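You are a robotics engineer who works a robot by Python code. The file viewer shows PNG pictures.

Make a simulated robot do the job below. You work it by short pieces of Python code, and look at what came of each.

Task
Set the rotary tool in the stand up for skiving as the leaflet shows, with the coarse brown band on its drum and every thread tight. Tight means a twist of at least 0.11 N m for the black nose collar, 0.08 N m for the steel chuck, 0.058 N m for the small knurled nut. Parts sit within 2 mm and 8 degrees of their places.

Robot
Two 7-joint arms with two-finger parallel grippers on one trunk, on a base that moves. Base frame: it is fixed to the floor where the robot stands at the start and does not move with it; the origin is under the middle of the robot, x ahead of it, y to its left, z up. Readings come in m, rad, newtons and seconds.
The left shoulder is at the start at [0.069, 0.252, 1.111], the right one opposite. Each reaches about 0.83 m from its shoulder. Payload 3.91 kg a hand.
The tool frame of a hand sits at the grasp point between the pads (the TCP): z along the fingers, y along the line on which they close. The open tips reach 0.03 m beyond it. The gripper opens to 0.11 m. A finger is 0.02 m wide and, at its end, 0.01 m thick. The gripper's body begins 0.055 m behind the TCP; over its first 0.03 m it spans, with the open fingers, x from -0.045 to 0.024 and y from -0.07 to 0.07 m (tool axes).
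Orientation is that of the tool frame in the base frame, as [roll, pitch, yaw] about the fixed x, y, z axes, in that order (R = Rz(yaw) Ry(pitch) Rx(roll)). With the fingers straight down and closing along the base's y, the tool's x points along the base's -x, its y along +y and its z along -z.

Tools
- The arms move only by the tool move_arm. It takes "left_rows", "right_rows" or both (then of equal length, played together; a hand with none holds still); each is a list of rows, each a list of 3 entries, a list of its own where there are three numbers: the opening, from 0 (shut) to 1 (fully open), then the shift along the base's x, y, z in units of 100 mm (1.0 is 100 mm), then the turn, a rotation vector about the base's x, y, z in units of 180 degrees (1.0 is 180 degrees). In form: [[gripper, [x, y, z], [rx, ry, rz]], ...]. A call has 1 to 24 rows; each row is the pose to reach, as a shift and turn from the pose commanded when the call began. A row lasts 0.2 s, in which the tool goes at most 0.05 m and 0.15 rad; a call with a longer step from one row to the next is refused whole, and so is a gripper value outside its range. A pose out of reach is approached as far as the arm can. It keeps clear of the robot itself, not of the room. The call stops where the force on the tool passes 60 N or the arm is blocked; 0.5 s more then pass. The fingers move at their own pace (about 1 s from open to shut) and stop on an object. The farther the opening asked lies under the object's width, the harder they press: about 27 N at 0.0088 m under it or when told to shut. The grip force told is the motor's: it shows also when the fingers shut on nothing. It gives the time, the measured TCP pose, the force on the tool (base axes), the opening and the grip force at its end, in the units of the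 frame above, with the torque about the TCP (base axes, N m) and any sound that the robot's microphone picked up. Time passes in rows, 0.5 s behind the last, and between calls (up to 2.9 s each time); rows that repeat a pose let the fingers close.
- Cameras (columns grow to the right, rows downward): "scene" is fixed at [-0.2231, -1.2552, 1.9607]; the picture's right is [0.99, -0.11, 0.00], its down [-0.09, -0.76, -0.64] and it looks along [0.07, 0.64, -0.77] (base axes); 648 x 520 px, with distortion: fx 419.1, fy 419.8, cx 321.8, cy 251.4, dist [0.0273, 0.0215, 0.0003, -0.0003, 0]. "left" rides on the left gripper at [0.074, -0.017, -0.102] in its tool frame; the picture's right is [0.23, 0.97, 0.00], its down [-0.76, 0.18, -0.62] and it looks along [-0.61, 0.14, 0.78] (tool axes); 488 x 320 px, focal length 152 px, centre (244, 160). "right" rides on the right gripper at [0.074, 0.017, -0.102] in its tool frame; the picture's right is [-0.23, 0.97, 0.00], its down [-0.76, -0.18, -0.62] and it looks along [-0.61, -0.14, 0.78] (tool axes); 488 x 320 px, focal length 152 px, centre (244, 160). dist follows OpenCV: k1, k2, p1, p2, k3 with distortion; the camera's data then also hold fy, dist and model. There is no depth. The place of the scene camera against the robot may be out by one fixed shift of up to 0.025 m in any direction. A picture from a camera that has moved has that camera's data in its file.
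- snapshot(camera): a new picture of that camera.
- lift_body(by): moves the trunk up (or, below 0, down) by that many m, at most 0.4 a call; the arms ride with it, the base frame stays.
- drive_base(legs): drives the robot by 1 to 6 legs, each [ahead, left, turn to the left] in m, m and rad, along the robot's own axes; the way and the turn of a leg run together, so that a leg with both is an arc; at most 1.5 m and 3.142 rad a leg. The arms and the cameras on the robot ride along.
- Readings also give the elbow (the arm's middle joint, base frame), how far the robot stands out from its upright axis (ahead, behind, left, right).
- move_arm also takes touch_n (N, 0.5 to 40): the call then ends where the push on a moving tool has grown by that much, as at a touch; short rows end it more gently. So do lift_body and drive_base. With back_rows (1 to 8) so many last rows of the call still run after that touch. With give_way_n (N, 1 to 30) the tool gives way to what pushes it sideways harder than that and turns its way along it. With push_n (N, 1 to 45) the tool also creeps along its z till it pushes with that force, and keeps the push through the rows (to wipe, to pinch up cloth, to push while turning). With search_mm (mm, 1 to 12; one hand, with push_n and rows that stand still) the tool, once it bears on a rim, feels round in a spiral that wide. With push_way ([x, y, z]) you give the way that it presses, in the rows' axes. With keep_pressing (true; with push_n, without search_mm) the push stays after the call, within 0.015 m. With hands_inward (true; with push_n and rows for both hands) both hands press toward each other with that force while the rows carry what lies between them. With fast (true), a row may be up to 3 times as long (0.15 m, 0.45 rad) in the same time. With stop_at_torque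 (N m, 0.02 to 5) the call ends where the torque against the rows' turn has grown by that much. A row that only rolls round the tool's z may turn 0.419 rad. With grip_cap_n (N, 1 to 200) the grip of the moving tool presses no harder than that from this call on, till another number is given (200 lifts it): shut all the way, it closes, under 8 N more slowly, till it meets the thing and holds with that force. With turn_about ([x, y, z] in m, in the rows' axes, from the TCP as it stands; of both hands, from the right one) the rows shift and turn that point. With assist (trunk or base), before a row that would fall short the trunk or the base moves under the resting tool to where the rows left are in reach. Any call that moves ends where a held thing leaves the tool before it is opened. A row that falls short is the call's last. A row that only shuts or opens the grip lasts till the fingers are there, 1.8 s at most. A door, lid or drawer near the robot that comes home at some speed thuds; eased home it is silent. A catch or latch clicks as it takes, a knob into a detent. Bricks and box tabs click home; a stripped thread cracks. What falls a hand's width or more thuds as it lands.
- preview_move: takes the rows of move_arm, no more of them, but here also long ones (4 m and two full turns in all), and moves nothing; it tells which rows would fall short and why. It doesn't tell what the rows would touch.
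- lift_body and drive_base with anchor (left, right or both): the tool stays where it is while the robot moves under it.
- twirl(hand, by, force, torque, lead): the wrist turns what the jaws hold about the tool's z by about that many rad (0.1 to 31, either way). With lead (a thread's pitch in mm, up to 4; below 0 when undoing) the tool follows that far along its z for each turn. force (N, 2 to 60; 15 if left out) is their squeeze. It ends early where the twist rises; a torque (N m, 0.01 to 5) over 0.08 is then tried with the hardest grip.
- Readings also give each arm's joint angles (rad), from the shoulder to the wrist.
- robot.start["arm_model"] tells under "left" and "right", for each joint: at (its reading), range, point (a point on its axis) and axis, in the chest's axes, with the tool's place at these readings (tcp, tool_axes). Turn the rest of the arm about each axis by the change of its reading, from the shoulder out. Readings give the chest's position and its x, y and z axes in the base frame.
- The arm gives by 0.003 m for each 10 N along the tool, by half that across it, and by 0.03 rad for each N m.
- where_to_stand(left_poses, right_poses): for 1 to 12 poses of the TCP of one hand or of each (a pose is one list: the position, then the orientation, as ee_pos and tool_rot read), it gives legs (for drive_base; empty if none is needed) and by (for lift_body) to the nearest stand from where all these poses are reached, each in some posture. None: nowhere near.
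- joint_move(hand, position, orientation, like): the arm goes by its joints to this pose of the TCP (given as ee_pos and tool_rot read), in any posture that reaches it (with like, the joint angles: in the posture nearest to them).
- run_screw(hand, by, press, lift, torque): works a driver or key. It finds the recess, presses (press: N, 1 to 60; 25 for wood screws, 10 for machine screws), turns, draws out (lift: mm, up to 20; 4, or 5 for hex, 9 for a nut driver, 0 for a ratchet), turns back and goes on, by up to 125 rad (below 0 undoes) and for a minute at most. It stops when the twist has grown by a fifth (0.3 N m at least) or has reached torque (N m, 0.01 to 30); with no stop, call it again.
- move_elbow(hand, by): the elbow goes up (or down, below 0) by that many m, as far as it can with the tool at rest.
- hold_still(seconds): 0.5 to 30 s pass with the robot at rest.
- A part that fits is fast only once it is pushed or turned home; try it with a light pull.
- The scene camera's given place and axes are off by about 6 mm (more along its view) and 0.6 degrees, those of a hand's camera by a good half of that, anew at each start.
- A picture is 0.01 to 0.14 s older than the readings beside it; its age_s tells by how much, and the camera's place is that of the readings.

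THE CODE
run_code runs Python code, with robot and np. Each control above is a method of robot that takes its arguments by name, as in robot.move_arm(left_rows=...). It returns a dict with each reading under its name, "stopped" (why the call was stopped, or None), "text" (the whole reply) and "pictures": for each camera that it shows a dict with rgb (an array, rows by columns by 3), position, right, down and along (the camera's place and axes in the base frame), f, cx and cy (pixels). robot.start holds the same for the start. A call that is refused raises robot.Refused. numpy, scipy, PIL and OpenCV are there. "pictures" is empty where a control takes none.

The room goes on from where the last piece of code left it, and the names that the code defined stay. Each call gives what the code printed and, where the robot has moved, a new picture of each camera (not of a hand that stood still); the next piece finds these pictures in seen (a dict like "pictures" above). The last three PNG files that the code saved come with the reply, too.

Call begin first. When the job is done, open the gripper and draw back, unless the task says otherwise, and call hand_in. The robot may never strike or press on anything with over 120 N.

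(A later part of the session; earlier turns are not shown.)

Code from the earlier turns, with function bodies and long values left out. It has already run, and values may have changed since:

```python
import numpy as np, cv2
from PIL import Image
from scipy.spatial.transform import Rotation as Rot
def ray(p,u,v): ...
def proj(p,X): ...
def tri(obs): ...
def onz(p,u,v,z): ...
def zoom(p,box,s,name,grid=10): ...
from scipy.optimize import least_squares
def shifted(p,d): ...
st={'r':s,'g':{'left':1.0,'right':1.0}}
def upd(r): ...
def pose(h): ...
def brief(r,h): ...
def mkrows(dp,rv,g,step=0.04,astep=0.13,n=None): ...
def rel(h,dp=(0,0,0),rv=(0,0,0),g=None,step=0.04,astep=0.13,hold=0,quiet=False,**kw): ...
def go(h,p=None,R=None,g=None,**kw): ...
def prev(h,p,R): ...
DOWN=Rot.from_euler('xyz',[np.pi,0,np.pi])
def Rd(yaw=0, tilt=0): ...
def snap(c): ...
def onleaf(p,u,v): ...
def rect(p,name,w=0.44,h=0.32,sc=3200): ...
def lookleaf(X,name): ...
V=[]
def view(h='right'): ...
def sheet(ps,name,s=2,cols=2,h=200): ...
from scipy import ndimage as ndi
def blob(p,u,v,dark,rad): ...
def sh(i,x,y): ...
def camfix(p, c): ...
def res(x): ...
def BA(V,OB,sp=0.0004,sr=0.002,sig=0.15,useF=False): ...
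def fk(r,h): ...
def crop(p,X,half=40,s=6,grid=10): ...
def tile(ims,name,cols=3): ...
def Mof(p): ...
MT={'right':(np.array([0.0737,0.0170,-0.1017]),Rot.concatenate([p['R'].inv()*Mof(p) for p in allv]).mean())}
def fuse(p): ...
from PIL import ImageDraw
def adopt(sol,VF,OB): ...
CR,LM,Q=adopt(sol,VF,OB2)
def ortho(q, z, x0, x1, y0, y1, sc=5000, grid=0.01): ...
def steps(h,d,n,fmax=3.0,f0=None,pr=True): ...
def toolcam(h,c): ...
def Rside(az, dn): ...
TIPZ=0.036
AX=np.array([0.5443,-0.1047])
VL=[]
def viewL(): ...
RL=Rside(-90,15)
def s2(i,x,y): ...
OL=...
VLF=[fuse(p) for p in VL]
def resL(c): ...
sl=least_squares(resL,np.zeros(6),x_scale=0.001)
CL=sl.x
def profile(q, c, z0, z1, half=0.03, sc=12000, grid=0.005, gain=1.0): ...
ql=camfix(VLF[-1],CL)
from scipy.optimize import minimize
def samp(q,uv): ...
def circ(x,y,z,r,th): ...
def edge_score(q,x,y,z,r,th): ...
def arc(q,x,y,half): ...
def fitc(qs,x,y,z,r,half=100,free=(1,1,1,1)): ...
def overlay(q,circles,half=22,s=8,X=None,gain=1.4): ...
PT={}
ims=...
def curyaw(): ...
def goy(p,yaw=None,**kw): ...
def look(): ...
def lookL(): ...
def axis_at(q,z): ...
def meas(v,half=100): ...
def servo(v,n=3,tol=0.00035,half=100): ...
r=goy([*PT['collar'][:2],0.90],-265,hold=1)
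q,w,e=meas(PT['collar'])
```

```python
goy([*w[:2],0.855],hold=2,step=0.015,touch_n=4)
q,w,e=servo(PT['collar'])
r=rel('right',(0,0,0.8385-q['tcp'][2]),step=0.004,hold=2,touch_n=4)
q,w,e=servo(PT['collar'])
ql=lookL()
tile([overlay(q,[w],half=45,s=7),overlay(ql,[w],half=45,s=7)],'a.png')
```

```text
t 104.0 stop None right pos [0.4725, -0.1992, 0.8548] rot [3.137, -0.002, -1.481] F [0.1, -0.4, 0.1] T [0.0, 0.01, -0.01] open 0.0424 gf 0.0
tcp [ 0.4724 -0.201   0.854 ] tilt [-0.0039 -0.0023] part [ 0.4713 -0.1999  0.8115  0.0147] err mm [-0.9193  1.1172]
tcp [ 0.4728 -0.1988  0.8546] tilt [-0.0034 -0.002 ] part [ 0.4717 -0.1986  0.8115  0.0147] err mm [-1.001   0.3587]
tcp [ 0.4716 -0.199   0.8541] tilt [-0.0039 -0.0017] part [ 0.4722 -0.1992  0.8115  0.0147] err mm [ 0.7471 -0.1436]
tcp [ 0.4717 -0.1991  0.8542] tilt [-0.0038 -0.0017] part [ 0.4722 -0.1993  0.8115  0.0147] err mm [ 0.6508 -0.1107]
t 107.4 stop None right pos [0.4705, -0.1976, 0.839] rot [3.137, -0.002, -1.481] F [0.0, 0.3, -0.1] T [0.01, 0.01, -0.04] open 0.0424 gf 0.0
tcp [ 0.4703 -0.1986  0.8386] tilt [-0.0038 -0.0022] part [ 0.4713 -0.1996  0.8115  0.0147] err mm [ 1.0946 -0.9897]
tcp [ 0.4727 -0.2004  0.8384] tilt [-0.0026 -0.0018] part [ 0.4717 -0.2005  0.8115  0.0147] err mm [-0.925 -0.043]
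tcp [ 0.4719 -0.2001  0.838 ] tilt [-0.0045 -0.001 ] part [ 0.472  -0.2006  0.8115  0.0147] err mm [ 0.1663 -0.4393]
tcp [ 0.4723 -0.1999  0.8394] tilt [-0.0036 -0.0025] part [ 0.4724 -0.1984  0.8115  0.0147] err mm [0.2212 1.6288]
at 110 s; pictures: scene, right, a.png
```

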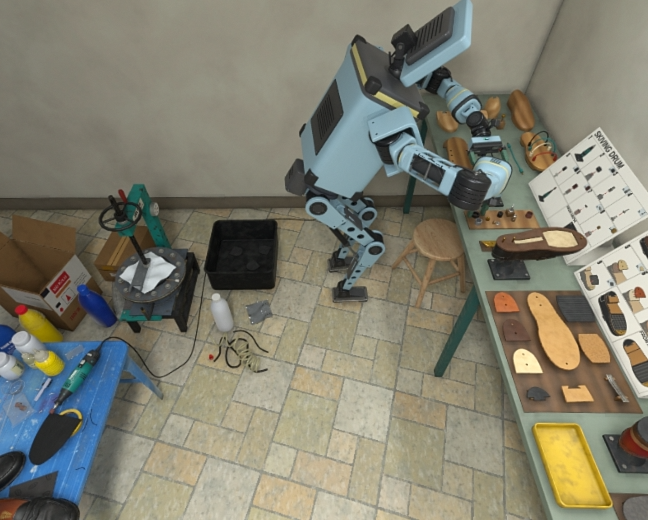

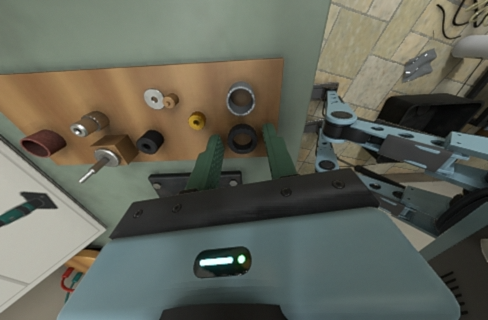

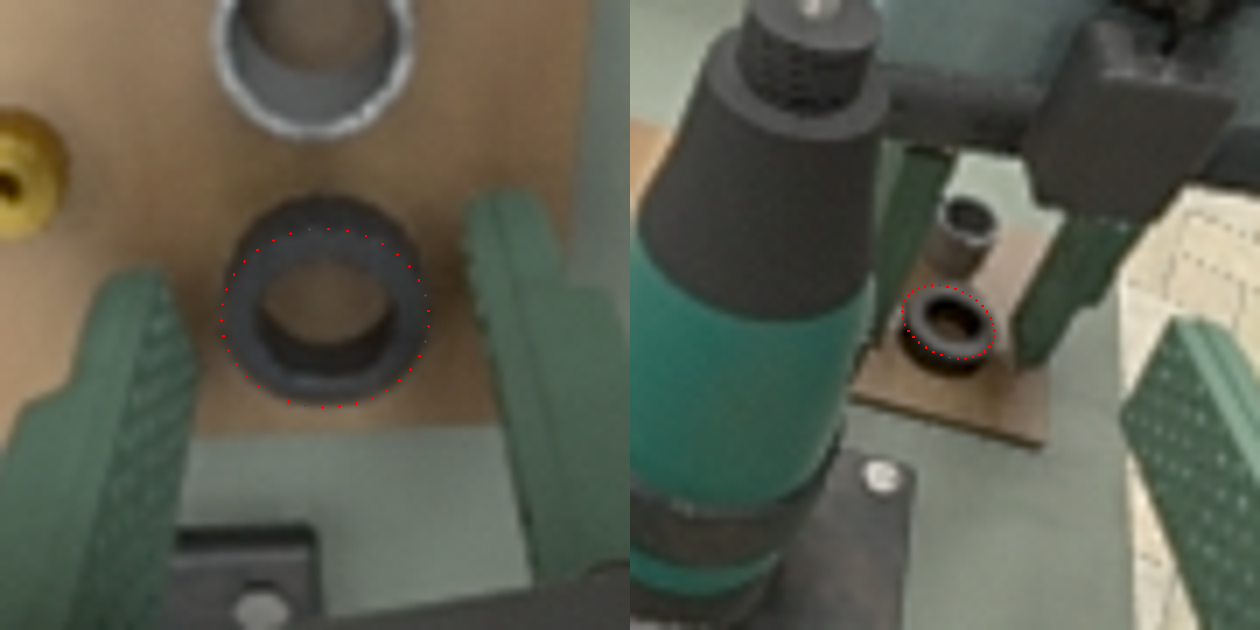

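```python
PT['grey']=fitc([Q[i] for i in (2,4,5,6,7)],0.468,-0.241,0.819,0.0112);print(PT['grey'])
PT['chuck']=fitc([Q[i] for i in (1,5,6,7,8)],0.6032,-0.238,0.8263,0.0056);print(PT['chuck'])
PT['grey2']=fitc([Q[i] for i in (2,4,5,6,7)],0.468,-0.241,0.819,0.0095);print(PT['grey2'])
onboard=['collar','grey2','nut','washer','drum','chuck','flange','band']
def repose(q,d):
    # d: shift (base) and turn (base) about the TCP
    Rr=Rot.from_rotvec(d[3:]);o=dict(q);o['tcp']=q['tcp']+d[:3];o['R']=Rr*q['R'];o['position']=o['tcp']+Rr.apply(q['position']-q['tcp'])
    for k in ('right','down','along'):o[k]=Rr.apply(q[k])
    return o
def hidden(q,X,r=0.0):
    # is the point behind the gripper or the rotary tool?
    u,v=proj(q,X)
    if not(6<u<482 and 6<v<178-(u-244)*0.13*(1 if q['h']=='right' else -1)):return True
    L_=np.linspace(0.05,0.97,120)[:,None];P=q['position']+(X-q['position'])*L_
    T=q['R'].inv().apply(P-q['tcp']);w=st['r'][q['h']+'_opening']/2
    if np.any((abs(T[:,0])<0.012+r)&(abs(T[:,1])<w+0.017+r)&((abs(T[:,1])>w-r-0.001)|st.get('holding',False))&(T[:,2]<TIPZ+0.001+(0.012 if st.get('holding') else 0))):return True
    rr=np.hypot(*(P[:,:2]-AX).T)
    return bool(np.any((rr<np.interp(P[:,2],[0.8,0.90,0.945,0.96,1.03],[0.03,0.028,0.016,0.016,0.012])+r)&(P[:,2]<1.03)))
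def localise(q,names=None,pr=True,extra=()):
    ob=list(extra)
    for k in (onboard if names is None else names):
        v=PT[k]
        if hidden(q,v[:3],v[3]*0.6):continue
        w=fitc([q],*v,free=(1,1,0,0));ob.append((k,v[:3],proj(q,w[:3])))
    for k in ('s1','s2','s5','s6','s4','bhole'):
        if hidden(q,LM[k],0.003):continue
        uv=proj(q,LM[k]);dk=k=='bhole'
        rad=3 if dk else int(round(0.006*170/np.linalg.norm(LM[k]-q['position']))+2)
        b=blob(q,*uv,dk,rad)
        if b and not dk:b=blob(q,*b,dk,rad)
        if b and np.hypot(*(b-uv))<2.5:ob.append((k,LM[k],np.array(b)))
    def res(d):
        o=repose(q,d);e=np.array([(proj(o,X)-uv)/0.2 for k,X,uv in ob]).reshape(-1,2)
        n=np.linalg.norm(e,axis=1,keepdims=True)+1e-9
        return np.concatenate([d[:3]/0.0006,d[3:]/0.0015,(e/n*np.sqrt(4*np.log1p(n*n/4))).ravel()])
    s_=least_squares(res,np.zeros(6),x_scale=0.001);o=repose(q,s_.x)
    if pr:print(' loc d',np.round(s_.x*1000,1),'sd',np.round(np.sqrt(np.diag(np.linalg.inv(s_.jac.T@s_.jac)))[:3]*1000,2),' '.join('%s:%.1f'%(k,np.linalg.norm(proj(o,X)-uv)) for k,X,uv in ob))
    return o
q2=localise(q);print(q2['tcp'],PT['collar'][:2]-axis_at(q2,0.806)[:2])
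```

```text
[ 0.4673 -0.2404  0.8178  0.0096]
[ 0.6031 -0.2377  0.8277  0.0051]
[ 0.4673 -0.2404  0.8178  0.0096]
 loc d [-0.5 -0.9 -0.6 -0.  -0.1  0.9] sd [0.13 0.14 0.24] collar:0.0 grey2:0.3 nut:0.1 washer:0.2 drum:0.2 chuck:1.4 flange:0.7 band:4.2
[ 0.4718 -0.2008  0.8389] [0.0002 0.0013]
at 110 s; pictures: none, as the robot has not moved
```

```python
def servo(xy,zref,n=4,tol=0.0004,gain=0.8,names=None):
    for i in range(n+1):
        q=localise(look(),names);e=np.asarray(xy)-axis_at(q,zref)[:2]
        print('tcp',q['tcp'],'err mm',np.round(e*1000,2))
        if np.linalg.norm(e)<tol or i==n:break
        rel('right',[*(e*gain),0],hold=2,quiet=True)
    return q
q=servo(PT['collar'][:2],0.806)
```

```text
loc d [-0.4 -0.9 -0.6 -0.  -0.   0.9] sd [0.13 0.14 0.24] collar:0.0 grey2:0.4 nut:0.1 washer:0.2 drum:0.2 chuck:1.4 flange:0.7 band:3.7
tcp [ 0.4718 -0.2008  0.8388] err mm [0.17 1.26]
 loc d [-0.4 -1.  -0.6 -0.2 -0.2  1.6] sd [0.13 0.14 0.25] collar:0.0 grey2:0.4 nut:0.1 washer:0.1 drum:0.1 chuck:1.3 flange:1.4 band:3.7
tcp [ 0.4718 -0.2008  0.8388] err mm [0.23 1.23]
 loc d [-0.1 -0.6  0.1 -0.2 -0.6  0.5] sd [0.12 0.12 0.23] collar:0.1 grey2:0.2 nut:0.2 washer:0.2 drum:0.2 chuck:1.3 flange:0.9 band:0.1
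tcp [ 0.4719 -0.1988  0.8389] err mm [ 0.06 -0.77]
 loc d [ 0.2 -0.6  0.3 -0.2 -0.1  1.4] sd [0.13 0.13 0.25] collar:0.1 grey2:0.2 nut:0.4 washer:0.1 drum:0.2 chuck:1.4 flange:1.3 band:1.4
tcp [ 0.4729 -0.1999  0.8388] err mm [-0.91  0.28]
 loc d [ 0.2 -0.4  0.1 -0.3 -0.5  2. ] sd [0.13 0.13 0.25] collar:0.1 grey2:0.2 nut:0.2 washer:0.1 drum:0.1 chuck:1.2 flange:1.1 band:4.2
tcp [ 0.4718 -0.1998  0.839 ] err mm [0.17 0.21]
at 112 s; pictures: scene
```

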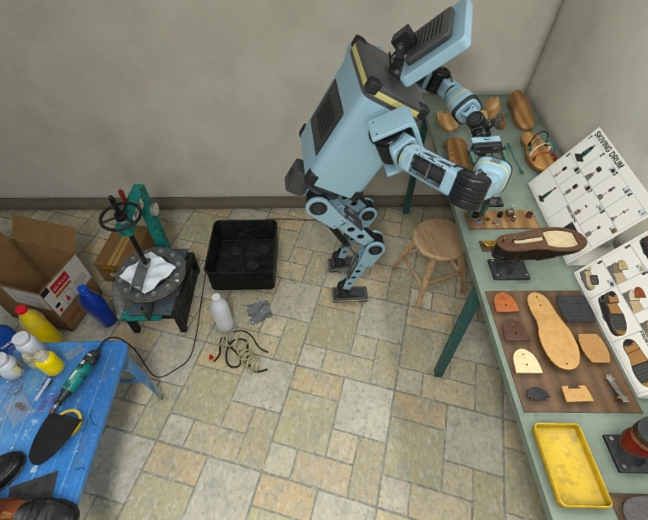

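```python
def grip(g,cap=None,n=2,h='right'):
    st['g'][h]=g;kw={} if cap is None else dict(grip_cap_n=cap)
    r=upd(robot.move_arm(**{h+'_rows':[[g,[0,0,0],[0,0,0]]]*n},**kw));brief(r,h);return r
def inhand(q,X): return q['R'].inv().apply(np.asarray(X)-q['tcp'])
r=grip(0.0,20,3)
q=localise(look());w=fitc([q],*PT['collar'],free=(1,1,0,0));HP=inhand(q,w[:3]);print('in hand',HP)
onboard.remove('collar')
r=rel('right',(0,0,0.04),step=0.01,hold=1)
q=look();X=q['tcp']+q['R'].apply(HP);w2=fitc([q],*X,0.0147,half=60,free=(1,1,0,0));print(inhand(q,w2[:3]))
tile([overlay(q,[w2],half=45,s=7)],'a.png')
```

```text
t 113.7 stop None right pos [0.471, -0.1984, 0.84] rot [-3.136, -0.003, -1.482] F [-0.8, -1.0, -1.2] T [0.01, 0.0, 0.01] open 0.0292 gf 16.3
 loc d [ 0.1 -0.2 -0.3 -0.2 -0.1  1.6] sd [0.15 0.13 0.28] grey2:0.2 nut:0.2 washer:0.1 drum:0.1 chuck:1.2 flange:1.2 band:4.0
in hand [ 0.0001 -0.0003  0.0275]
t 114.9 stop None right pos [0.4708, -0.1986, 0.881] rot [-3.136, -0.003, -1.482] F [-0.9, 0.9, 0.1] T [0.01, 0.0, 0.02] open 0.0292 gf 16.5
[ 0.0002 -0.0005  0.0275]
at 115 s; pictures: scene, right, a.png
```

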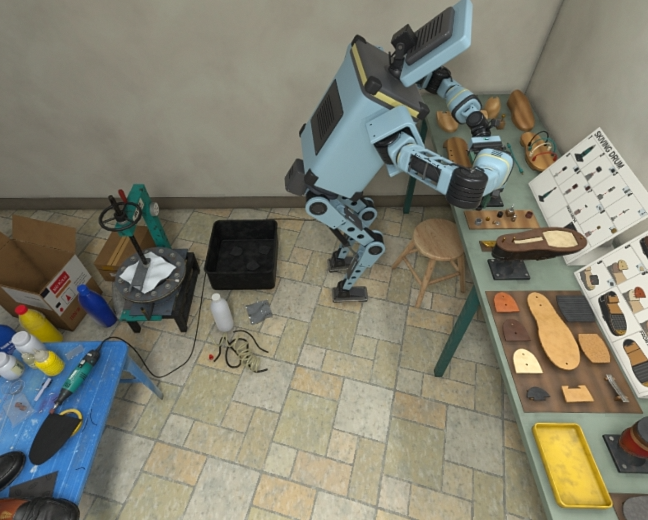

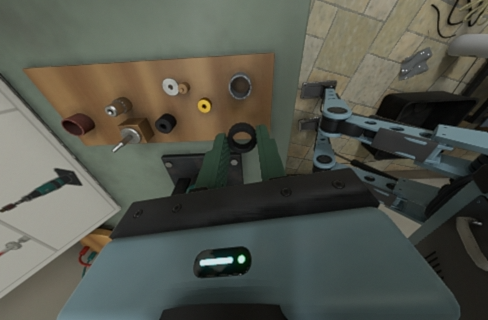

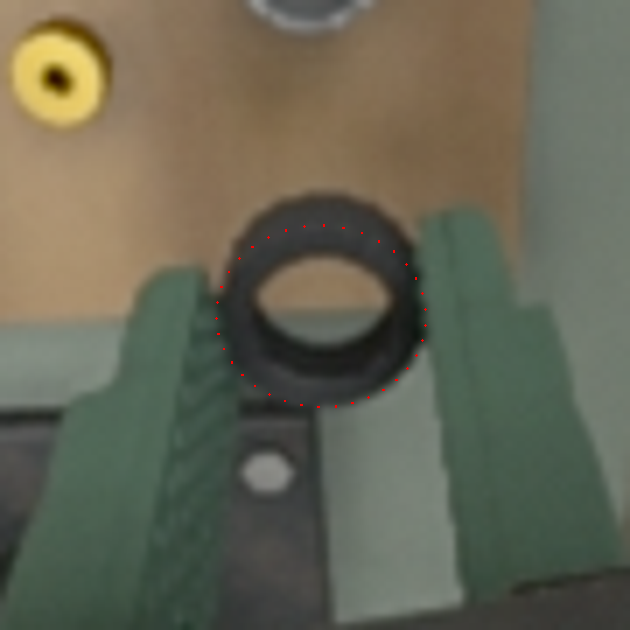

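```python
st['holding']=True
LCLOSE=np.array([0.54,-0.05,0.938]);LFAR=np.array([0.54,0.02,0.95])
goy([0.472,-0.21,1.04],quiet=True)
goy([*AX,1.035],step=0.025,hold=1)
r=goy([*AX,1.018],step=0.01,hold=2);print(r['right_joint angles'])
q=localise(look());print(q['tcp'],q['R'].as_matrix()[:2,2],(q['tcp']+q['R'].apply(HP))[:2]-AX)
ql=lookL()
tile([profile(ql,AX,0.935,1.005,sc=10000,gain=1.5),overlay(q,[np.r_[AX,0.9575,0.009],np.r_[AX,0.9715,0.003]],half=50,s=7).resize((600,600))],'a.png')
```

```text
t 118.1 stop None right pos [0.5448, -0.1052, 1.0368] rot [3.139, 0.005, -1.489] F [-0.1, 0.3, -1.0] T [0.03, -0.02, -0.03] open 0.0292 gf 16.5
t 118.9 stop None right pos [0.5458, -0.1051, 1.0193] rot [3.137, -0.004, -1.481] F [1.0, -1.5, 0.5] T [0.0, 0.02, 0.04] open 0.0292 gf 16.0
[-0.438, 2.365, 1.093, 1.855, -1.164, 1.445, 2.428]
 loc d [-0.9 -0.   0.2 -0.1  1.1 -0.5] sd [0.31 0.29 0.42] drum:0.1 flange:0.1 band:2.1 s1:0.2 s2:0.2 s5:0.1 s6:0.2
[ 0.5445 -0.1061  1.0198] [-0.0058 -0.0042] [ 0.0004 -0.0016]
at 119 s; pictures: scene, right, a.png
```

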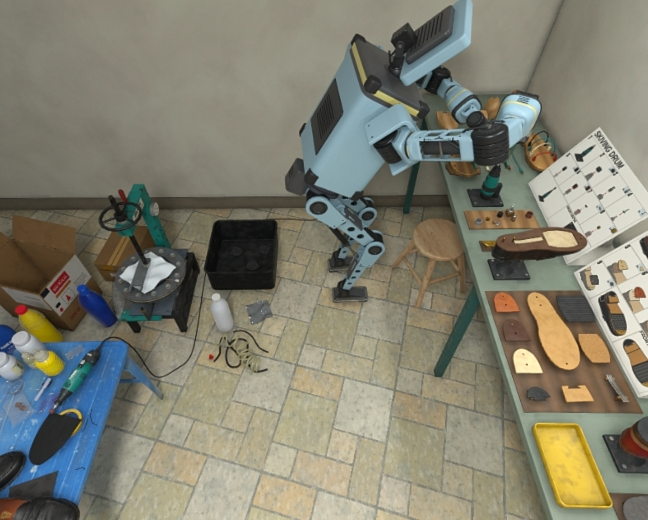

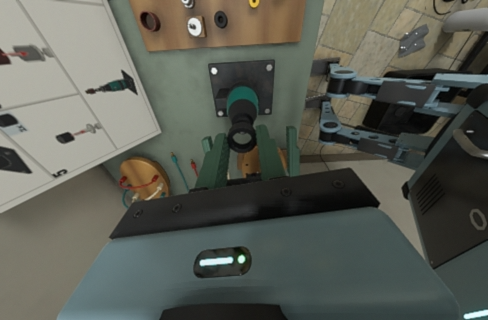

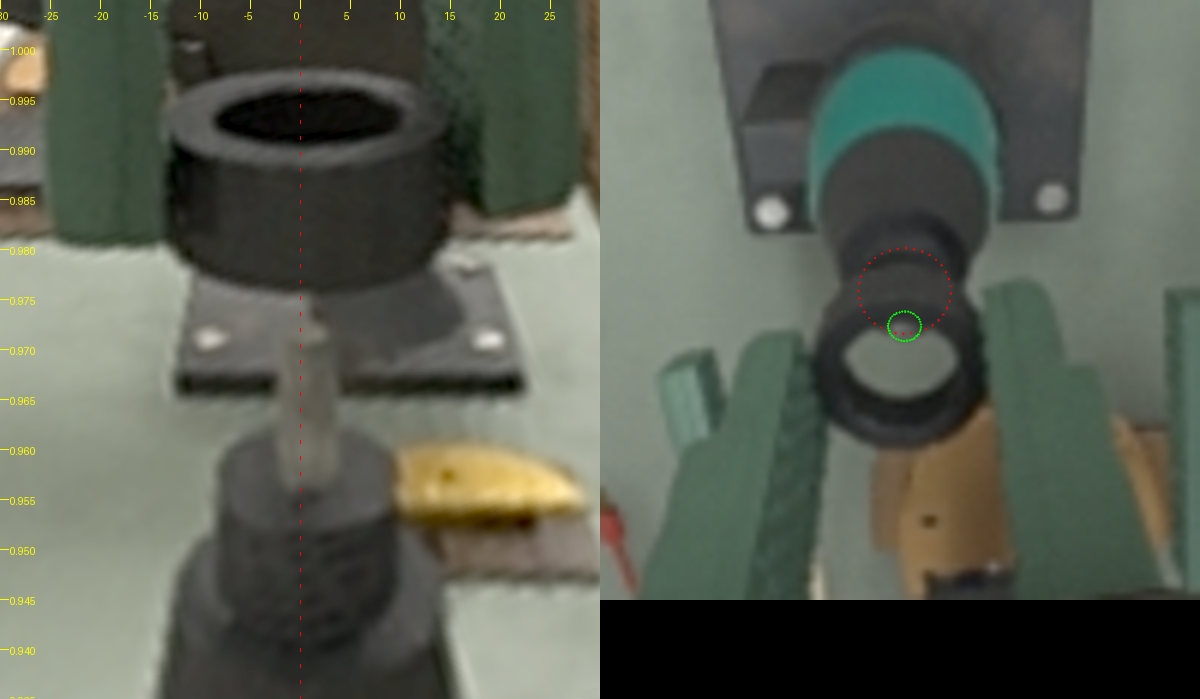

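```python
go('left',LFAR,RL,quiet=True,step=0.02)
r=goy([*AX,1.018],10,hold=2);print(r['right_joint angles'])
def servo_part(xy,HP,n=4,tol=0.0005,gain=0.7,names=None):
    for i in range(n+1):
        q=localise(look(),names);X=q['tcp']+q['R'].apply(HP);e=np.asarray(xy)-X[:2]
        print('tcp',q['tcp'],'tilt',np.round(q['R'].as_matrix()[:2,2],3),'err mm',np.round(e*1000,2))
        if np.linalg.norm(e)<tol or i==n:break
        rel('right',[*(e*gain),0],hold=2,quiet=True)
    return q
q=servo_part(AX,HP,n=1)
rel('right',(0,0,1.0005-q['tcp'][2]),step=0.004,hold=2,touch_n=3)
q=servo_part(AX,HP)
ql=lookL()
tile([profile(ql,AX,0.935,1.005,sc=10000,gain=1.5),overlay(q,[np.r_[AX,0.9575,0.009],np.r_[AX,0.9715,0.003]],half=35,s=8)],'a.png')
```

```text
t 128.7 stop None right pos [0.5443, -0.1039, 1.0181] rot [3.141, 0.002, -2.964] F [0.7, -0.3, 0.8] T [-0.01, -0.03, 0.0] open 0.0292 gf 16.0
[-0.752, 2.302, 1.515, 1.859, -1.332, 1.672, -2.295]
 loc d [ 0.5 -0.1  0.3 -0.4 -0.5 -0.8] sd [0.3  0.28 0.37] grey2:0.2 nut:0.3 washer:0.1 drum:0.4 chuck:0.2 flange:0.4 band:1.9 s1:0.1 s5:0.1 s4:0.1 bhole:0.1
tcp [ 0.545  -0.1051  1.0179] tilt [0.001 0.   ] err mm [-0.66  0.74]
 loc d [ 0.2  0.3  0.   0.2 -0.1 -0.5] sd [0.3  0.28 0.38] grey2:0.2 nut:0.3 washer:0.2 drum:0.3 chuck:0.3 flange:0.3 band:1.9 s1:0.1 s5:0.1 s4:0.1 bhole:0.1
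tcp [ 0.5439 -0.1041  1.0184] tilt [0.002 0.001] err mm [ 0.39 -0.29]
t 131.0 stop None right pos [0.5449, -0.1041, 0.9985] rot [3.141, 0.002, -2.966] F [-0.7, 0.2, 0.1] T [0.03, 0.0, -0.02] open 0.0292 gf 15.7
 loc d [-0.4  0.9  0.5 -0.   0.7 -0.3] sd [0.28 0.26 0.36] grey2:0.1 nut:0.3 washer:0.2 drum:0.3 chuck:0.1 flange:0.5 band:1.7 s1:0.2 s5:0.1 s4:0.1 bhole:0.2
tcp [ 0.5445 -0.104   0.9991] tilt [0.002 0.002] err mm [-0.22 -0.37]
at 131 s; pictures: scene, right, left, a.png
```

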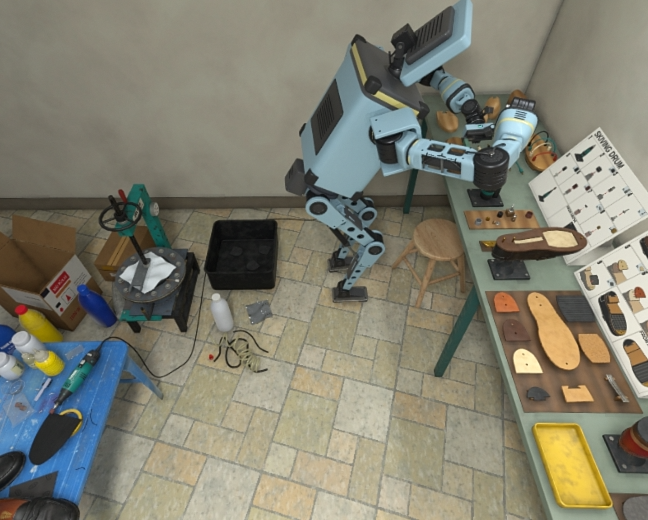

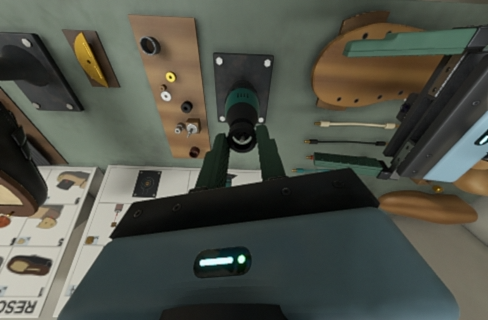

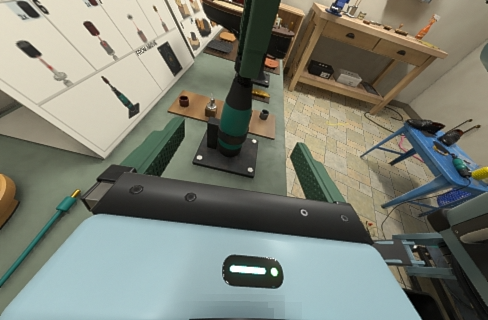

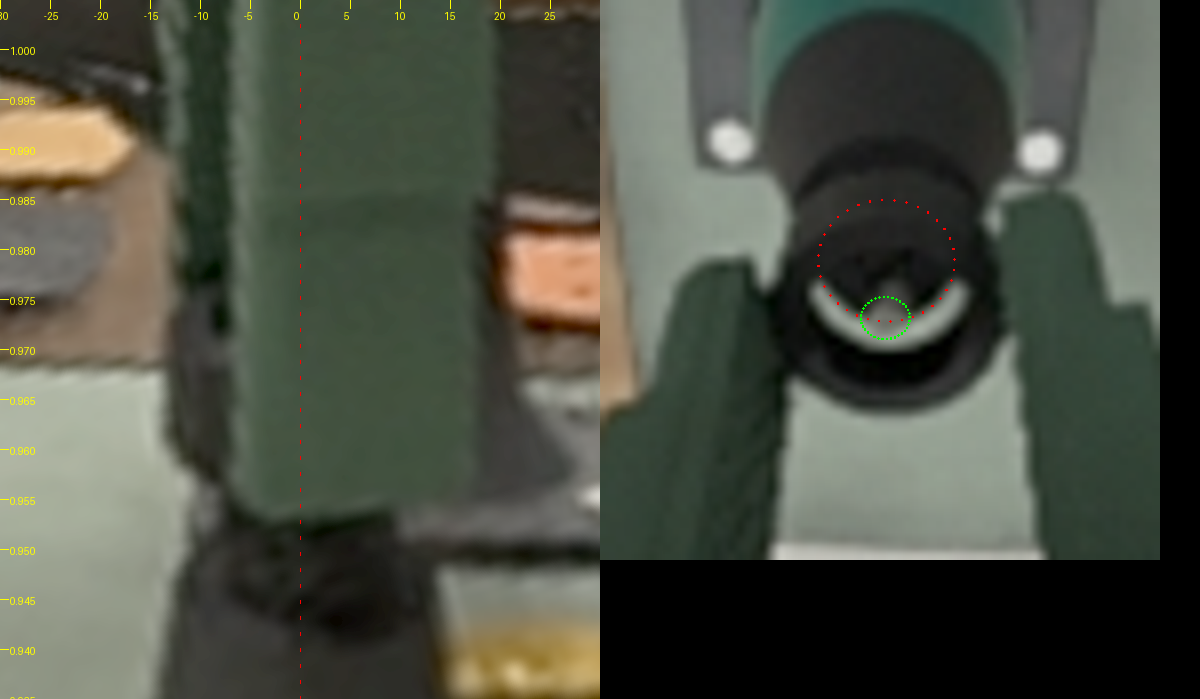

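```python
def steps(d,n,fmax=3.0,h='right',rv=(0,0,0),pr=True,rep=4):
    out=[]
    for i in range(n):
        rows=[[st['g'][h],list(np.array(d)*10),list(np.array(rv)/np.pi)]]*rep
        r=upd(robot.move_arm(**{h+'_rows':rows}));f=np.array(r.get(h+'_mean force',r[h+'_wrist_force']));out.append((r[h+'_ee_pos'],f))
        snd=[l for l in r['text'].split('\n') if any(w in l.lower() for w in ('sound','heard','microph','click','thud','crack'))]
        if pr:print(i,r[h+'_ee_pos'],f,r[h+'_torque'],r[h+'_opening'],r['stopped'] or '',snd or '')
        if np.linalg.norm(f)>fmax or r['stopped']:break
    return out
o=steps((0,0,-0.0007),16,3.5)
q=localise(look());print(q['tcp'])
```

```text
0 [0.545, -0.1042, 0.9987] [-0.19 -0.18  0.04] [0.03, -0.02, -0.01] 0.0292  
1 [0.545, -0.1042, 0.9987] [ 0.17 -0.11 -0.11] [-0.01, 0.01, 0.02] 0.0292  
2 [0.545, -0.1034, 0.998] [ 0.11  0.25 -0.04] [0.0, -0.02, -0.01] 0.0292  
3 [0.5444, -0.1045, 0.9971] [ 0.2   0.09 -0.2 ] [-0.04, 0.01, -0.02] 0.0292  
4 [0.5444, -0.1046, 0.9971] [ 0.15  0.25 -0.03] [0.0, -0.01, 0.01] 0.0292  
5 [0.545, -0.103, 0.996] [ 0.37  0.06 -0.48] [-0.05, 0.0, 0.0] 0.0292  
6 [0.5437, -0.1033, 0.9954] [ 0.43 -0.4   0.56] [-0.05, -0.04, 0.0] 0.0292  
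7 [0.5437, -0.1034, 0.9954] [ 0.32 -0.56  0.18] [0.02, -0.02, 0.0] 0.0292  
8 [0.5448, -0.1032, 0.9935] [ 2.04 -0.64  0.85] [0.01, -0.1, 0.01] 0.0292  
9 [0.545, -0.1042, 0.9929] [ 0.67 -0.37  0.26] [-0.02, 0.0, -0.03] 0.0292  
10 [0.5449, -0.1042, 0.9929] [ 2.65 -0.25 -0.03] [-0.02, -0.09, -0.02] 0.0292  
11 [0.5442, -0.1027, 0.9917] [ 0.99  0.37 -0.02] [0.03, -0.01, -0.02] 0.0292  
12 [0.5441, -0.1037, 0.9903] [ 0.47 -0.16 -0.17] [-0.03, -0.04, -0.02] 0.0292  
13 [0.5441, -0.1038, 0.9903] [ 0.29 -0.11  0.13] [0.0, -0.02, -0.03] 0.0292  
14 [0.5454, -0.1046, 0.9905] [ 0.31 -0.16 -0.9 ] [-0.06, -0.04, 0.0] 0.0292  
15 [0.5454, -0.1046, 0.9905] [-0.04 -0.12  2.31] [-0.04, 0.02, -0.02] 0.0292  
 loc d [-0.4  1.  -0.3  1.   0.3  0.1] sd [0.27 0.25 0.36] grey2:0.2 nut:0.4 washer:0.2 drum:0.1 chuck:1.4 flange:0.2 band:3.1 s1:0.2 s5:0.1 s4:0.1 bhole:0.2
[ 0.545  -0.1044  0.9897]
at 145 s; pictures: scene, right
```

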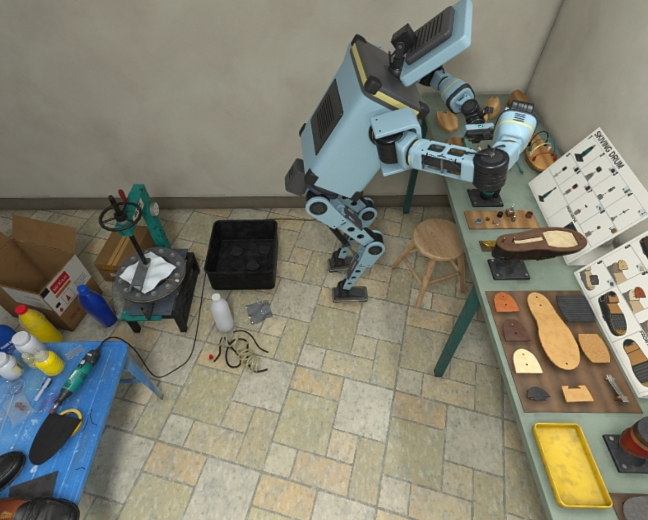

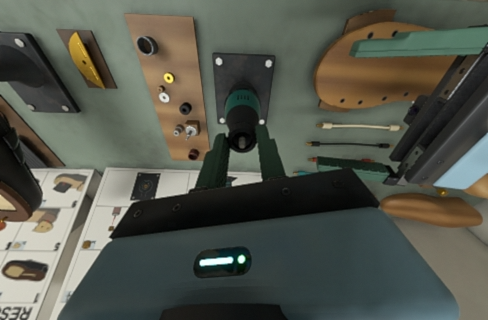

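```python
def screw(ang,push=4,tq=0.1,da=0.15,**kw):
    n=int(np.ceil(abs(ang)/da));rows=[[st['g']['right'],[0,0,0],[0,0,-ang*(i+1)/n/np.pi]] for i in range(n)]
    k=dict(kw)
    if push:k['push_n']=push
    if tq:k['stop_at_torque']=tq
    r=upd(robot.move_arm(right_rows=rows,**k));brief(r,'right');print('  j7',r['right_joint angles'][6]);return r
for i in range(3):
    r=screw(1.5)
    if r['stopped']:break
print(r['text'])
q=localise(look());print(q['tcp']);ql=lookL()
tile([profile(ql,AX,0.925,0.995,sc=10000,gain=1.5),overlay(q,[np.r_[AX,0.9575,0.009],np.r_[AX,0.9715,0.003]],half=35,s=8)],'a.png')
```

```text
t 147.8 stop None right pos [0.5442, -0.1043, 0.9883] rot [3.139, 0.003, 1.82] F [0.0, -2.2, 2.7] T [-0.12, 0.05, 0.03] open 0.0292 gf 16.7
  j7 -0.808
t 150.3 stop None right pos [0.5453, -0.1043, 0.9889] rot [3.136, 0.001, 0.321] F [0.2, -2.6, 3.3] T [-0.03, -0.03, 0.0] open 0.0292 gf 15.8
  j7 0.651
t 152.7 stop None right pos [0.5444, -0.1039, 0.9881] rot [-3.141, 0.004, -1.18] F [0.3, -0.3, 3.5] T [0.0, 0.07, -0.03] open 0.0292 gf 16.6
  j7 2.073
t: 152.7
left_ee_pos: [0.5387, 0.0206, 0.9492]
left_tool_rot: [-3.125, -1.309, -1.591]
left_wrist_force: [-0.1, 0.0, 0.1]
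left_torque: [-0.02, 0.0, 0.01]
left_opening: 0.1101
left_gripper_force: 0.0
left_joint angles: [1.833, 0.429, -1.548, 1.737, 2.187, -0.339, 2.236]
left_elbow: [0.4309, 0.4898, 1.0207]
right_ee_pos: [0.5444, -0.1039, 0.9881]
right_tool_rot: [-3.141, 0.004, -1.18]
right_wrist_force: [0.3, -0.3, 3.5]
right_torque: [0.0, 0.07, -0.03]
right_opening: 0.0292
right_gripper_force: 16.6
right_joint angles: [-0.302, 2.456, 0.819, 1.885, -1.077, 1.222, 2.073]
right_elbow: [0.3434, -0.3166, 1.2689]
right joints allow a turn about the tool's z of: [0.873, -5.236]
trunk travel left (down, up): [-0.365, 0.149]
robot x, y, heading: [0.0561, 0.1273, -0.001]
stands out: [0.552, 0.303, 0.423, 0.525]
chest position: [0.1103, 0.1298, 1.1084]
chest axes: [[0.8679, 0.0, -0.4968], [0.0, 1.0, -0.0001], [0.4968, 0.0001, 0.8679]]
stops so far: 1
 loc d [ 0.   0.1  0.2  0.   0.1 -0.1] sd [0.28 0.27 0.45] drum:0.2 s1:0.2 s2:0.1 s6:0.1
[ 0.544  -0.1045  0.9879]
at 153 s; pictures: scene, right, a.png
```

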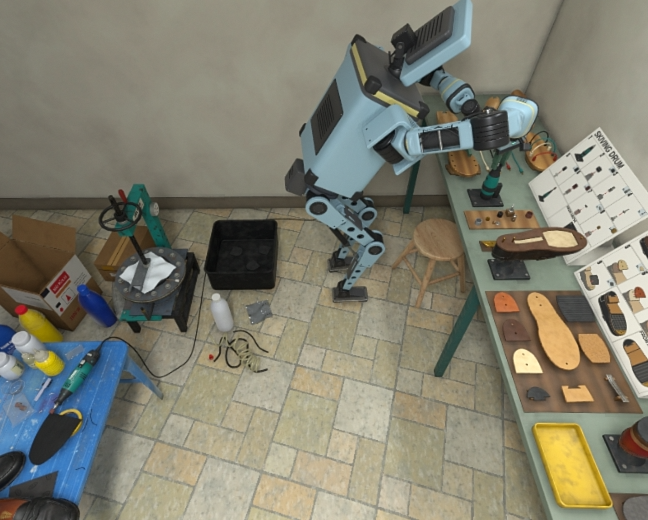

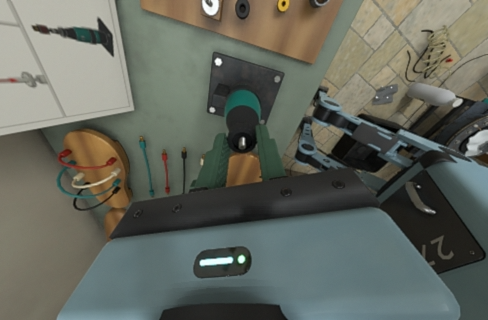

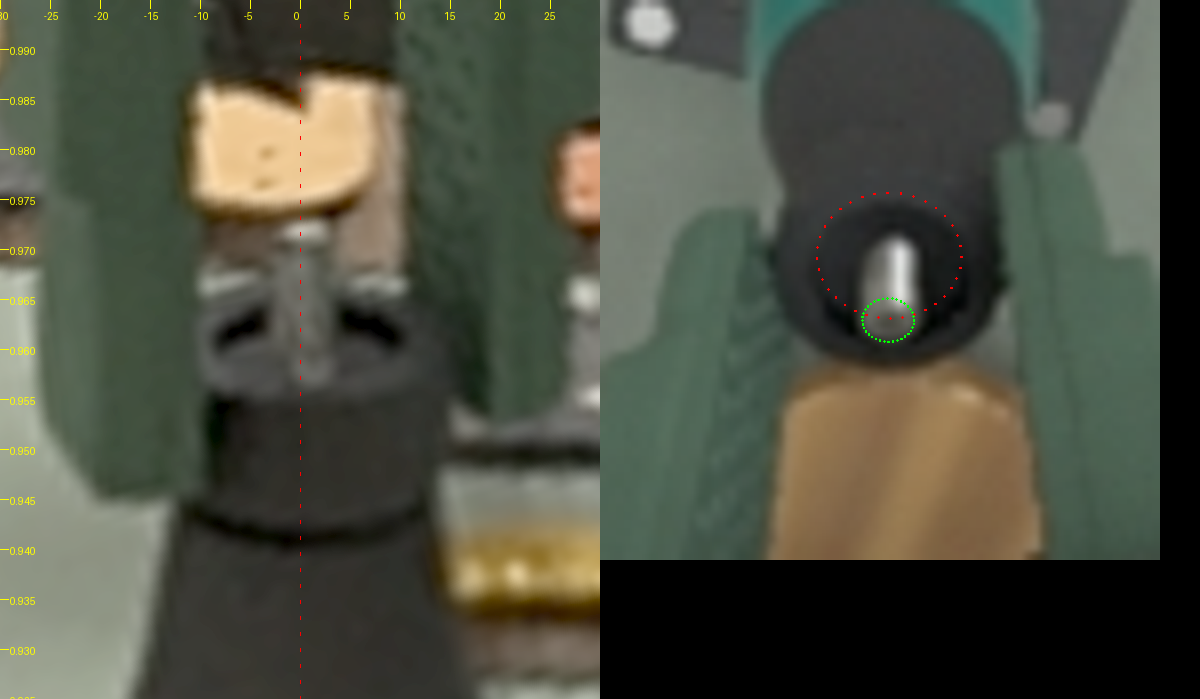

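```python
o=steps((0,0,0.0007),6,3.9)
print(len(o))
o2=steps((0,0,-0.0007),1,30)
```

```text
0 [0.5444, -0.1038, 0.9881] [ 0.68 -0.7   3.16] [-0.04, 0.03, -0.01] 0.0292  
1 [0.5445, -0.1038, 0.9881] [ 0.1  -2.13  0.73] [-0.05, -0.02, -0.01] 0.0292  
2 [0.5445, -0.1038, 0.9881] [-0.25 -0.51 -0.05] [-0.04, -0.01, -0.03] 0.0292  
3 [0.5445, -0.1038, 0.9882] [-0.28 -2.17 -2.9 ] [-0.09, 0.03, -0.03] 0.0292  
4 [0.5445, -0.1039, 0.9882] [-0.89  0.63 -5.86] [-0.05, 0.03, -0.02] 0.0292  
5
0 [0.5445, -0.1039, 0.9882] [-0.86  0.54 -5.97] [-0.05, 0.01, -0.03] 0.0292
at 158 s; pictures: scene
```

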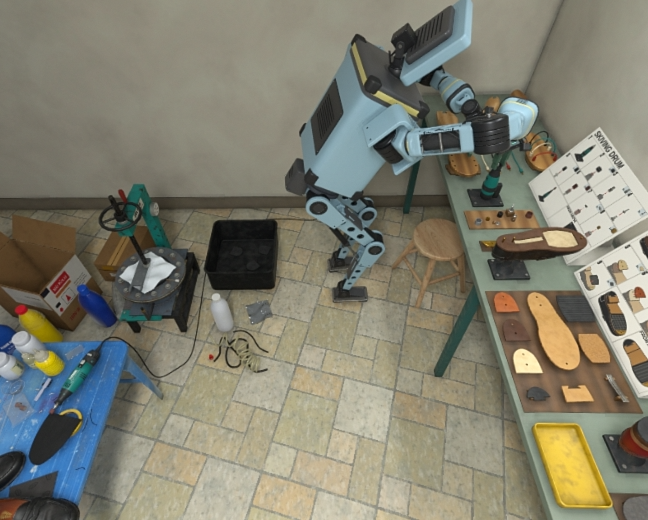

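```python
o2=steps((0,0,-0.0007),2,30)
r=upd(robot.twirl(hand='right',by=6.28,force=15,torque=0.16,lead=1.5));print(r['text'])
st['holding']=False
q=localise(look());print(q['tcp']);ql=lookL()
tile([profile(ql,AX,0.925,0.995,sc=10000,gain=1.5),overlay(q,[np.r_[AX,0.9575,0.009],np.r_[AX,0.9715,0.003]],half=35,s=8)],'a.png')
```

```text
0 [0.5445, -0.1039, 0.9882] [-0.28  0.57 -3.56] [0.0, 0.05, -0.04] 0.0292  
1 [0.5445, -0.1039, 0.9882] [-0.92 -2.69  0.03] [-0.03, 0.07, -0.04] 0.0292  
t: 183.5
left_ee_pos: [0.5378, 0.02, 0.9484]
left_tool_rot: [-3.126, -1.308, -1.592]
left_wrist_force: [0.2, 0.3, -0.2]
left_mean force: [-0.03, -0.12, 0.37]
left_torque: [-0.01, -0.03, 0.04]
left_opening: 0.1101
left_gripper_force: 0.1
left_joint angles: [1.831, 0.429, -1.548, 1.735, 2.187, -0.339, 2.234]
left_elbow: [0.4309, 0.4898, 1.0207]
right_ee_pos: [0.5443, -0.1031, 0.9865]
right_tool_rot: [3.14, -0.005, -1.173]
right_wrist_force: [0.6, -0.2, -0.1]
right_mean force: [-0.33, -0.13, 0.03]
right_torque: [0.02, -0.01, -0.02]
right_opening: 0.0449
right_gripper_force: 0.0
right_joint angles: [-0.195, 2.56, 0.641, 1.888, -0.958, 1.096, 1.99]
right_elbow: [0.333, -0.2906, 1.3035]
trunk travel left (down, up): [-0.365, 0.149]
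robot x, y, heading: [0.0561, 0.1273, -0.001]
stands out: [0.552, 0.302, 0.423, 0.498]
chest position: [0.1104, 0.1291, 1.1106]
chest axes: [[0.8683, 0.0, -0.496], [0.0, 1.0, 0.0], [0.496, 0.0, 0.8683]]
stops so far: 1
fingers rolled: 6.283
strokes: 3
 loc d [ 0.1  0.4  0.3  0.5 -0.1  0.6] sd [0.28 0.27 0.42] nut:0.1 drum:0.3 s1:0.2 s2:0.1 s6:0.1
[ 0.5443 -0.1048  0.9861]
at 184 s; pictures: scene, right, a.png
```

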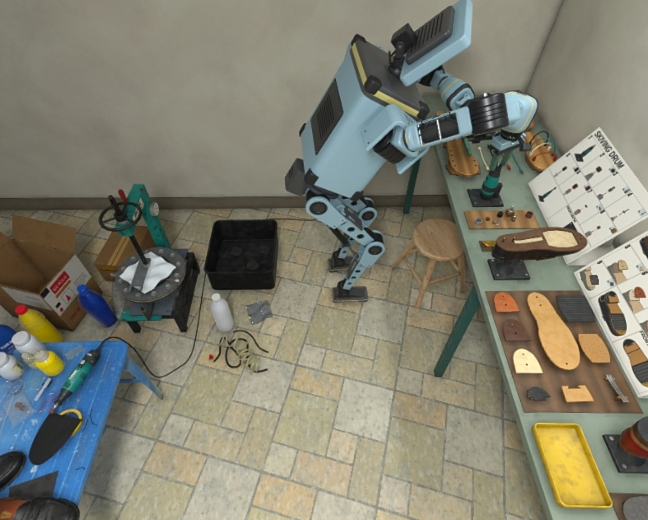

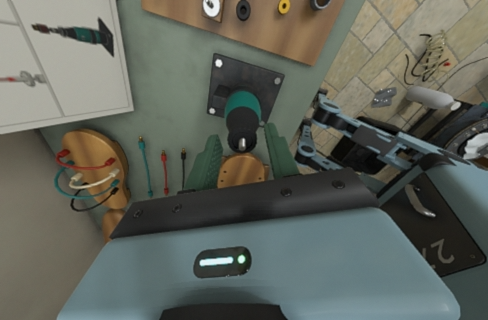

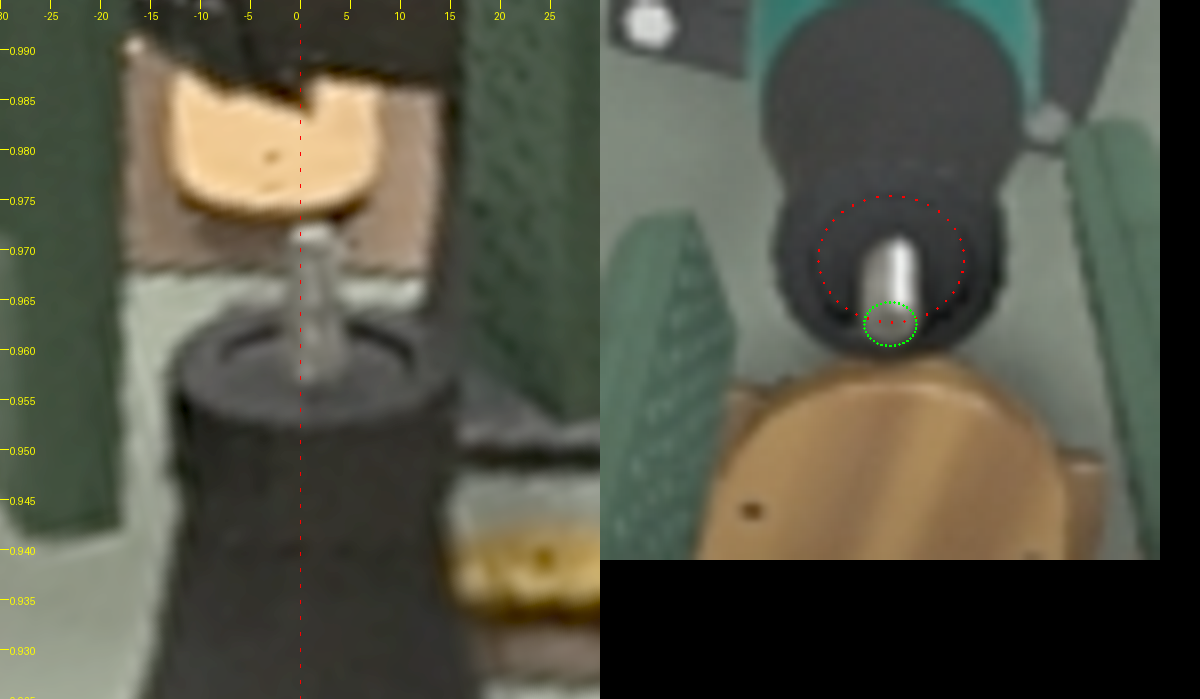

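```python
r=upd(robot.move_elbow(hand='right',by=-0.12));brief(r,'right');print(r['right_joint angles'],r['right_elbow'])
st['g']['right']=0.0449/0.11
q=servo(AX,0.95,n=2,tol=0.0006)
r=upd(robot.twirl(hand='right',by=6.28,force=15,torque=0.16,lead=2));print(r['text'])
q=localise(look());print(q['tcp']);ql=lookL()
tile([profile(ql,AX,0.925,0.995,sc=10000,gain=1.5),overlay(q,[np.r_[AX,0.9575,0.009],np.r_[AX,0.9715,0.003]],half=35,s=8)],'a.png')
```

```text
t 185.1 stop None right pos [0.5439, -0.1045, 0.9861] rot [3.14, -0.005, -1.173] F [0.5, 0.0, -0.4] T [0.02, -0.02, -0.01] open 0.0449 gf 0.1
[-0.675, 2.309, 1.318, 1.888, -1.326, 1.527, 2.19] [0.3569, -0.3474, 1.1825]
 loc d [-0.2 -0.5  0.4 -0.6  0.2  0.1] sd [0.28 0.28 0.48] drum:0.5 s1:0.1 s2:0.1 s6:0.1
tcp [ 0.5444 -0.1051  0.986 ] err mm [-0.08  0.6 ]
 loc d [0.  0.4 0.3 0.4 0.  0.5] sd [0.28 0.27 0.45] drum:0.2 s1:0.1 s2:0.1 s6:0.1
tcp [ 0.5442 -0.1043  0.9866] err mm [ 0.04 -0.19]
t: 207.4
left_ee_pos: [0.5378, 0.02, 0.9484]
left_tool_rot: [-3.126, -1.311, -1.588]
left_wrist_force: [0.0, 0.2, -0.4]
left_mean force: [0.02, -0.18, -0.14]
left_torque: [-0.02, 0.0, -0.02]
left_opening: 0.1101
left_gripper_force: 0.0
left_joint angles: [1.829, 0.428, -1.548, 1.735, 2.187, -0.339, 2.232]
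left_elbow: [0.4309, 0.4898, 1.0207]
right_ee_pos: [0.5447, -0.104, 0.9858]
right_tool_rot: [3.14, 0.002, 1.004]
right_wrist_force: [0.5, 0.2, -0.7]
right_mean force: [0.11, -0.03, 0.13]
right_torque: [0.02, -0.03, -0.05]
right_opening: 0.0453
right_gripper_force: 0.0
right_joint angles: [-0.494, 2.36, 1.075, 1.888, -1.225, 1.386, -0.028]
right_elbow: [0.3536, -0.3407, 1.2222]
trunk travel left (down, up): [-0.365, 0.149]
robot x, y, heading: [0.0561, 0.1273, -0.001]
stands out: [0.567, 0.302, 0.423, 0.545]
chest position: [0.1103, 0.1291, 1.1109]
chest axes: [[0.8685, 0.0, -0.4957], [0.0, 1.0, 0.0], [0.4957, 0.0, 0.8685]]
stops so far: 1
fingers rolled: 1.92
strokes: 3
stopped: the twist at the wrist rose to the torque asked for
 loc d [-0.7  0.1  0.2  0.   0.8  0.6] sd [0.27 0.29 0.39] chuck:0.2 flange:0.1 band:0.8 s2:0.1 s5:0.0 s6:0.2
[ 0.5446 -0.1048  0.9857]
at 207 s; pictures: scene, right, a.png
```

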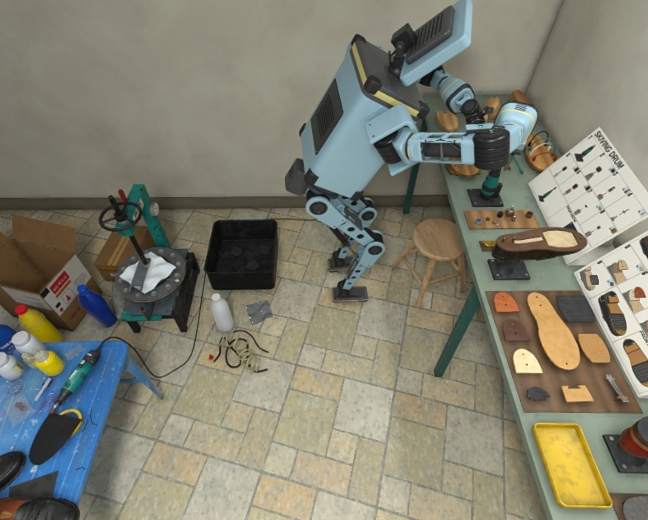

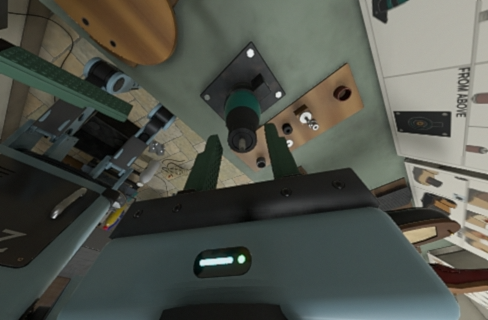

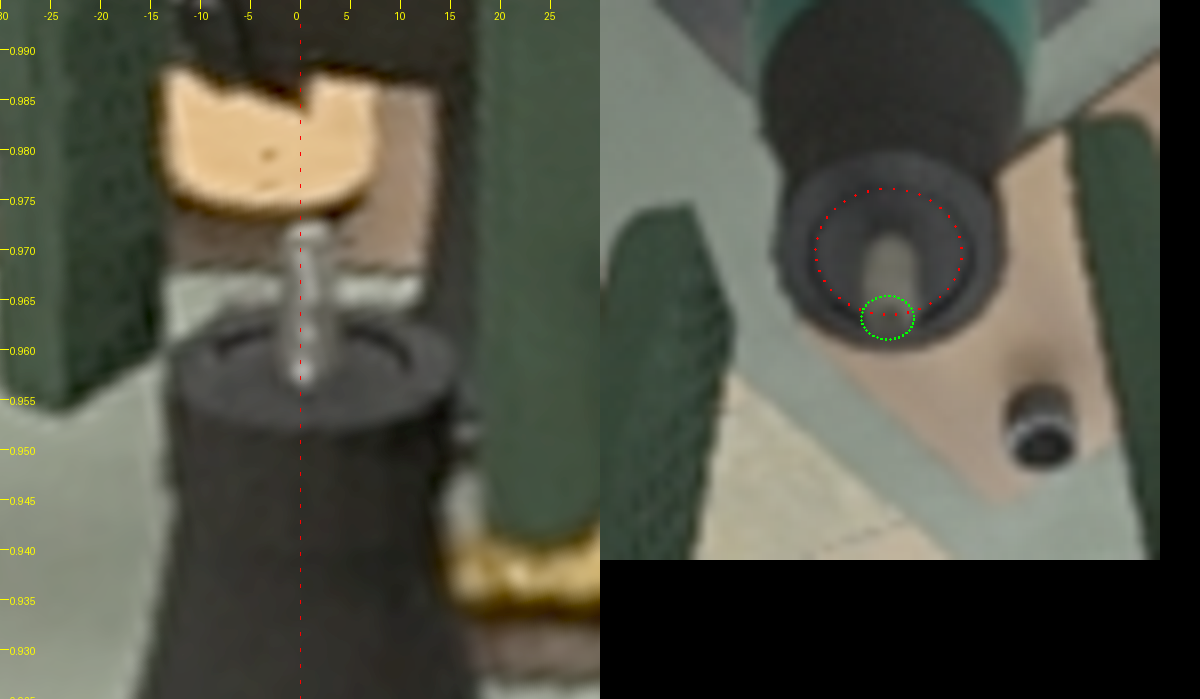

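```python
def avgT(n=6):
    T=[];Fs=[];Y=[]
    for i in range(n):
        r=upd(robot.hold_still(seconds=0.5));T.append(r['right_torque']);Fs.append(r.get('right_mean force',r['right_wrist_force']));Y.append(r['right_tool_rot'][2])
        snd=[l for l in r['text'].split('\n') if any(w in l.lower() for w in ('sound','heard','microph','click','thud','crack'))]
        if snd:print(snd)
    return np.mean(T,0),np.mean(Fs,0),np.mean(Y)
def twist_to(T,da=0.006,n=30,navg=6):
    tot=0
    for i in range(n):
        r=upd(robot.move_arm(right_rows=[[st['g']['right'],[0,0,0],[0,0,-da/np.pi]]]*2));tot+=da
        snd=[l for l in r['text'].split('\n') if any(w in l.lower() for w in ('sound','heard','microph','click','thud','crack'))]
        t,f,y=avgT(navg);print('%.3f yaw %.4f Tz %.3f'%(tot,y,t[2]),t[:2],f,snd or '')
        if t[2]>=T or snd:break
    return t[2]
grip(0.0,25,3);print(avgT())
twist_to(0.14,da=0.005,n=12)
```

```text
t 208.4 stop None right pos [0.5446, -0.104, 0.9859] rot [3.14, 0.002, 1.004] F [0.4, -0.9, -0.2] T [-0.03, 0.0, -0.01] open 0.0289 gf 27.3
(array([0.01  , 0.01  , 0.0033]), array([-0.1317,  0.1567, -0.045 ]), np.float64(1.0039999999999998))
0.005 yaw 1.0005 Tz 0.172 [-0.01   -0.0083] [ 0.0467 -0.0933  0.0667]
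at 215 s; pictures: scene, right
```

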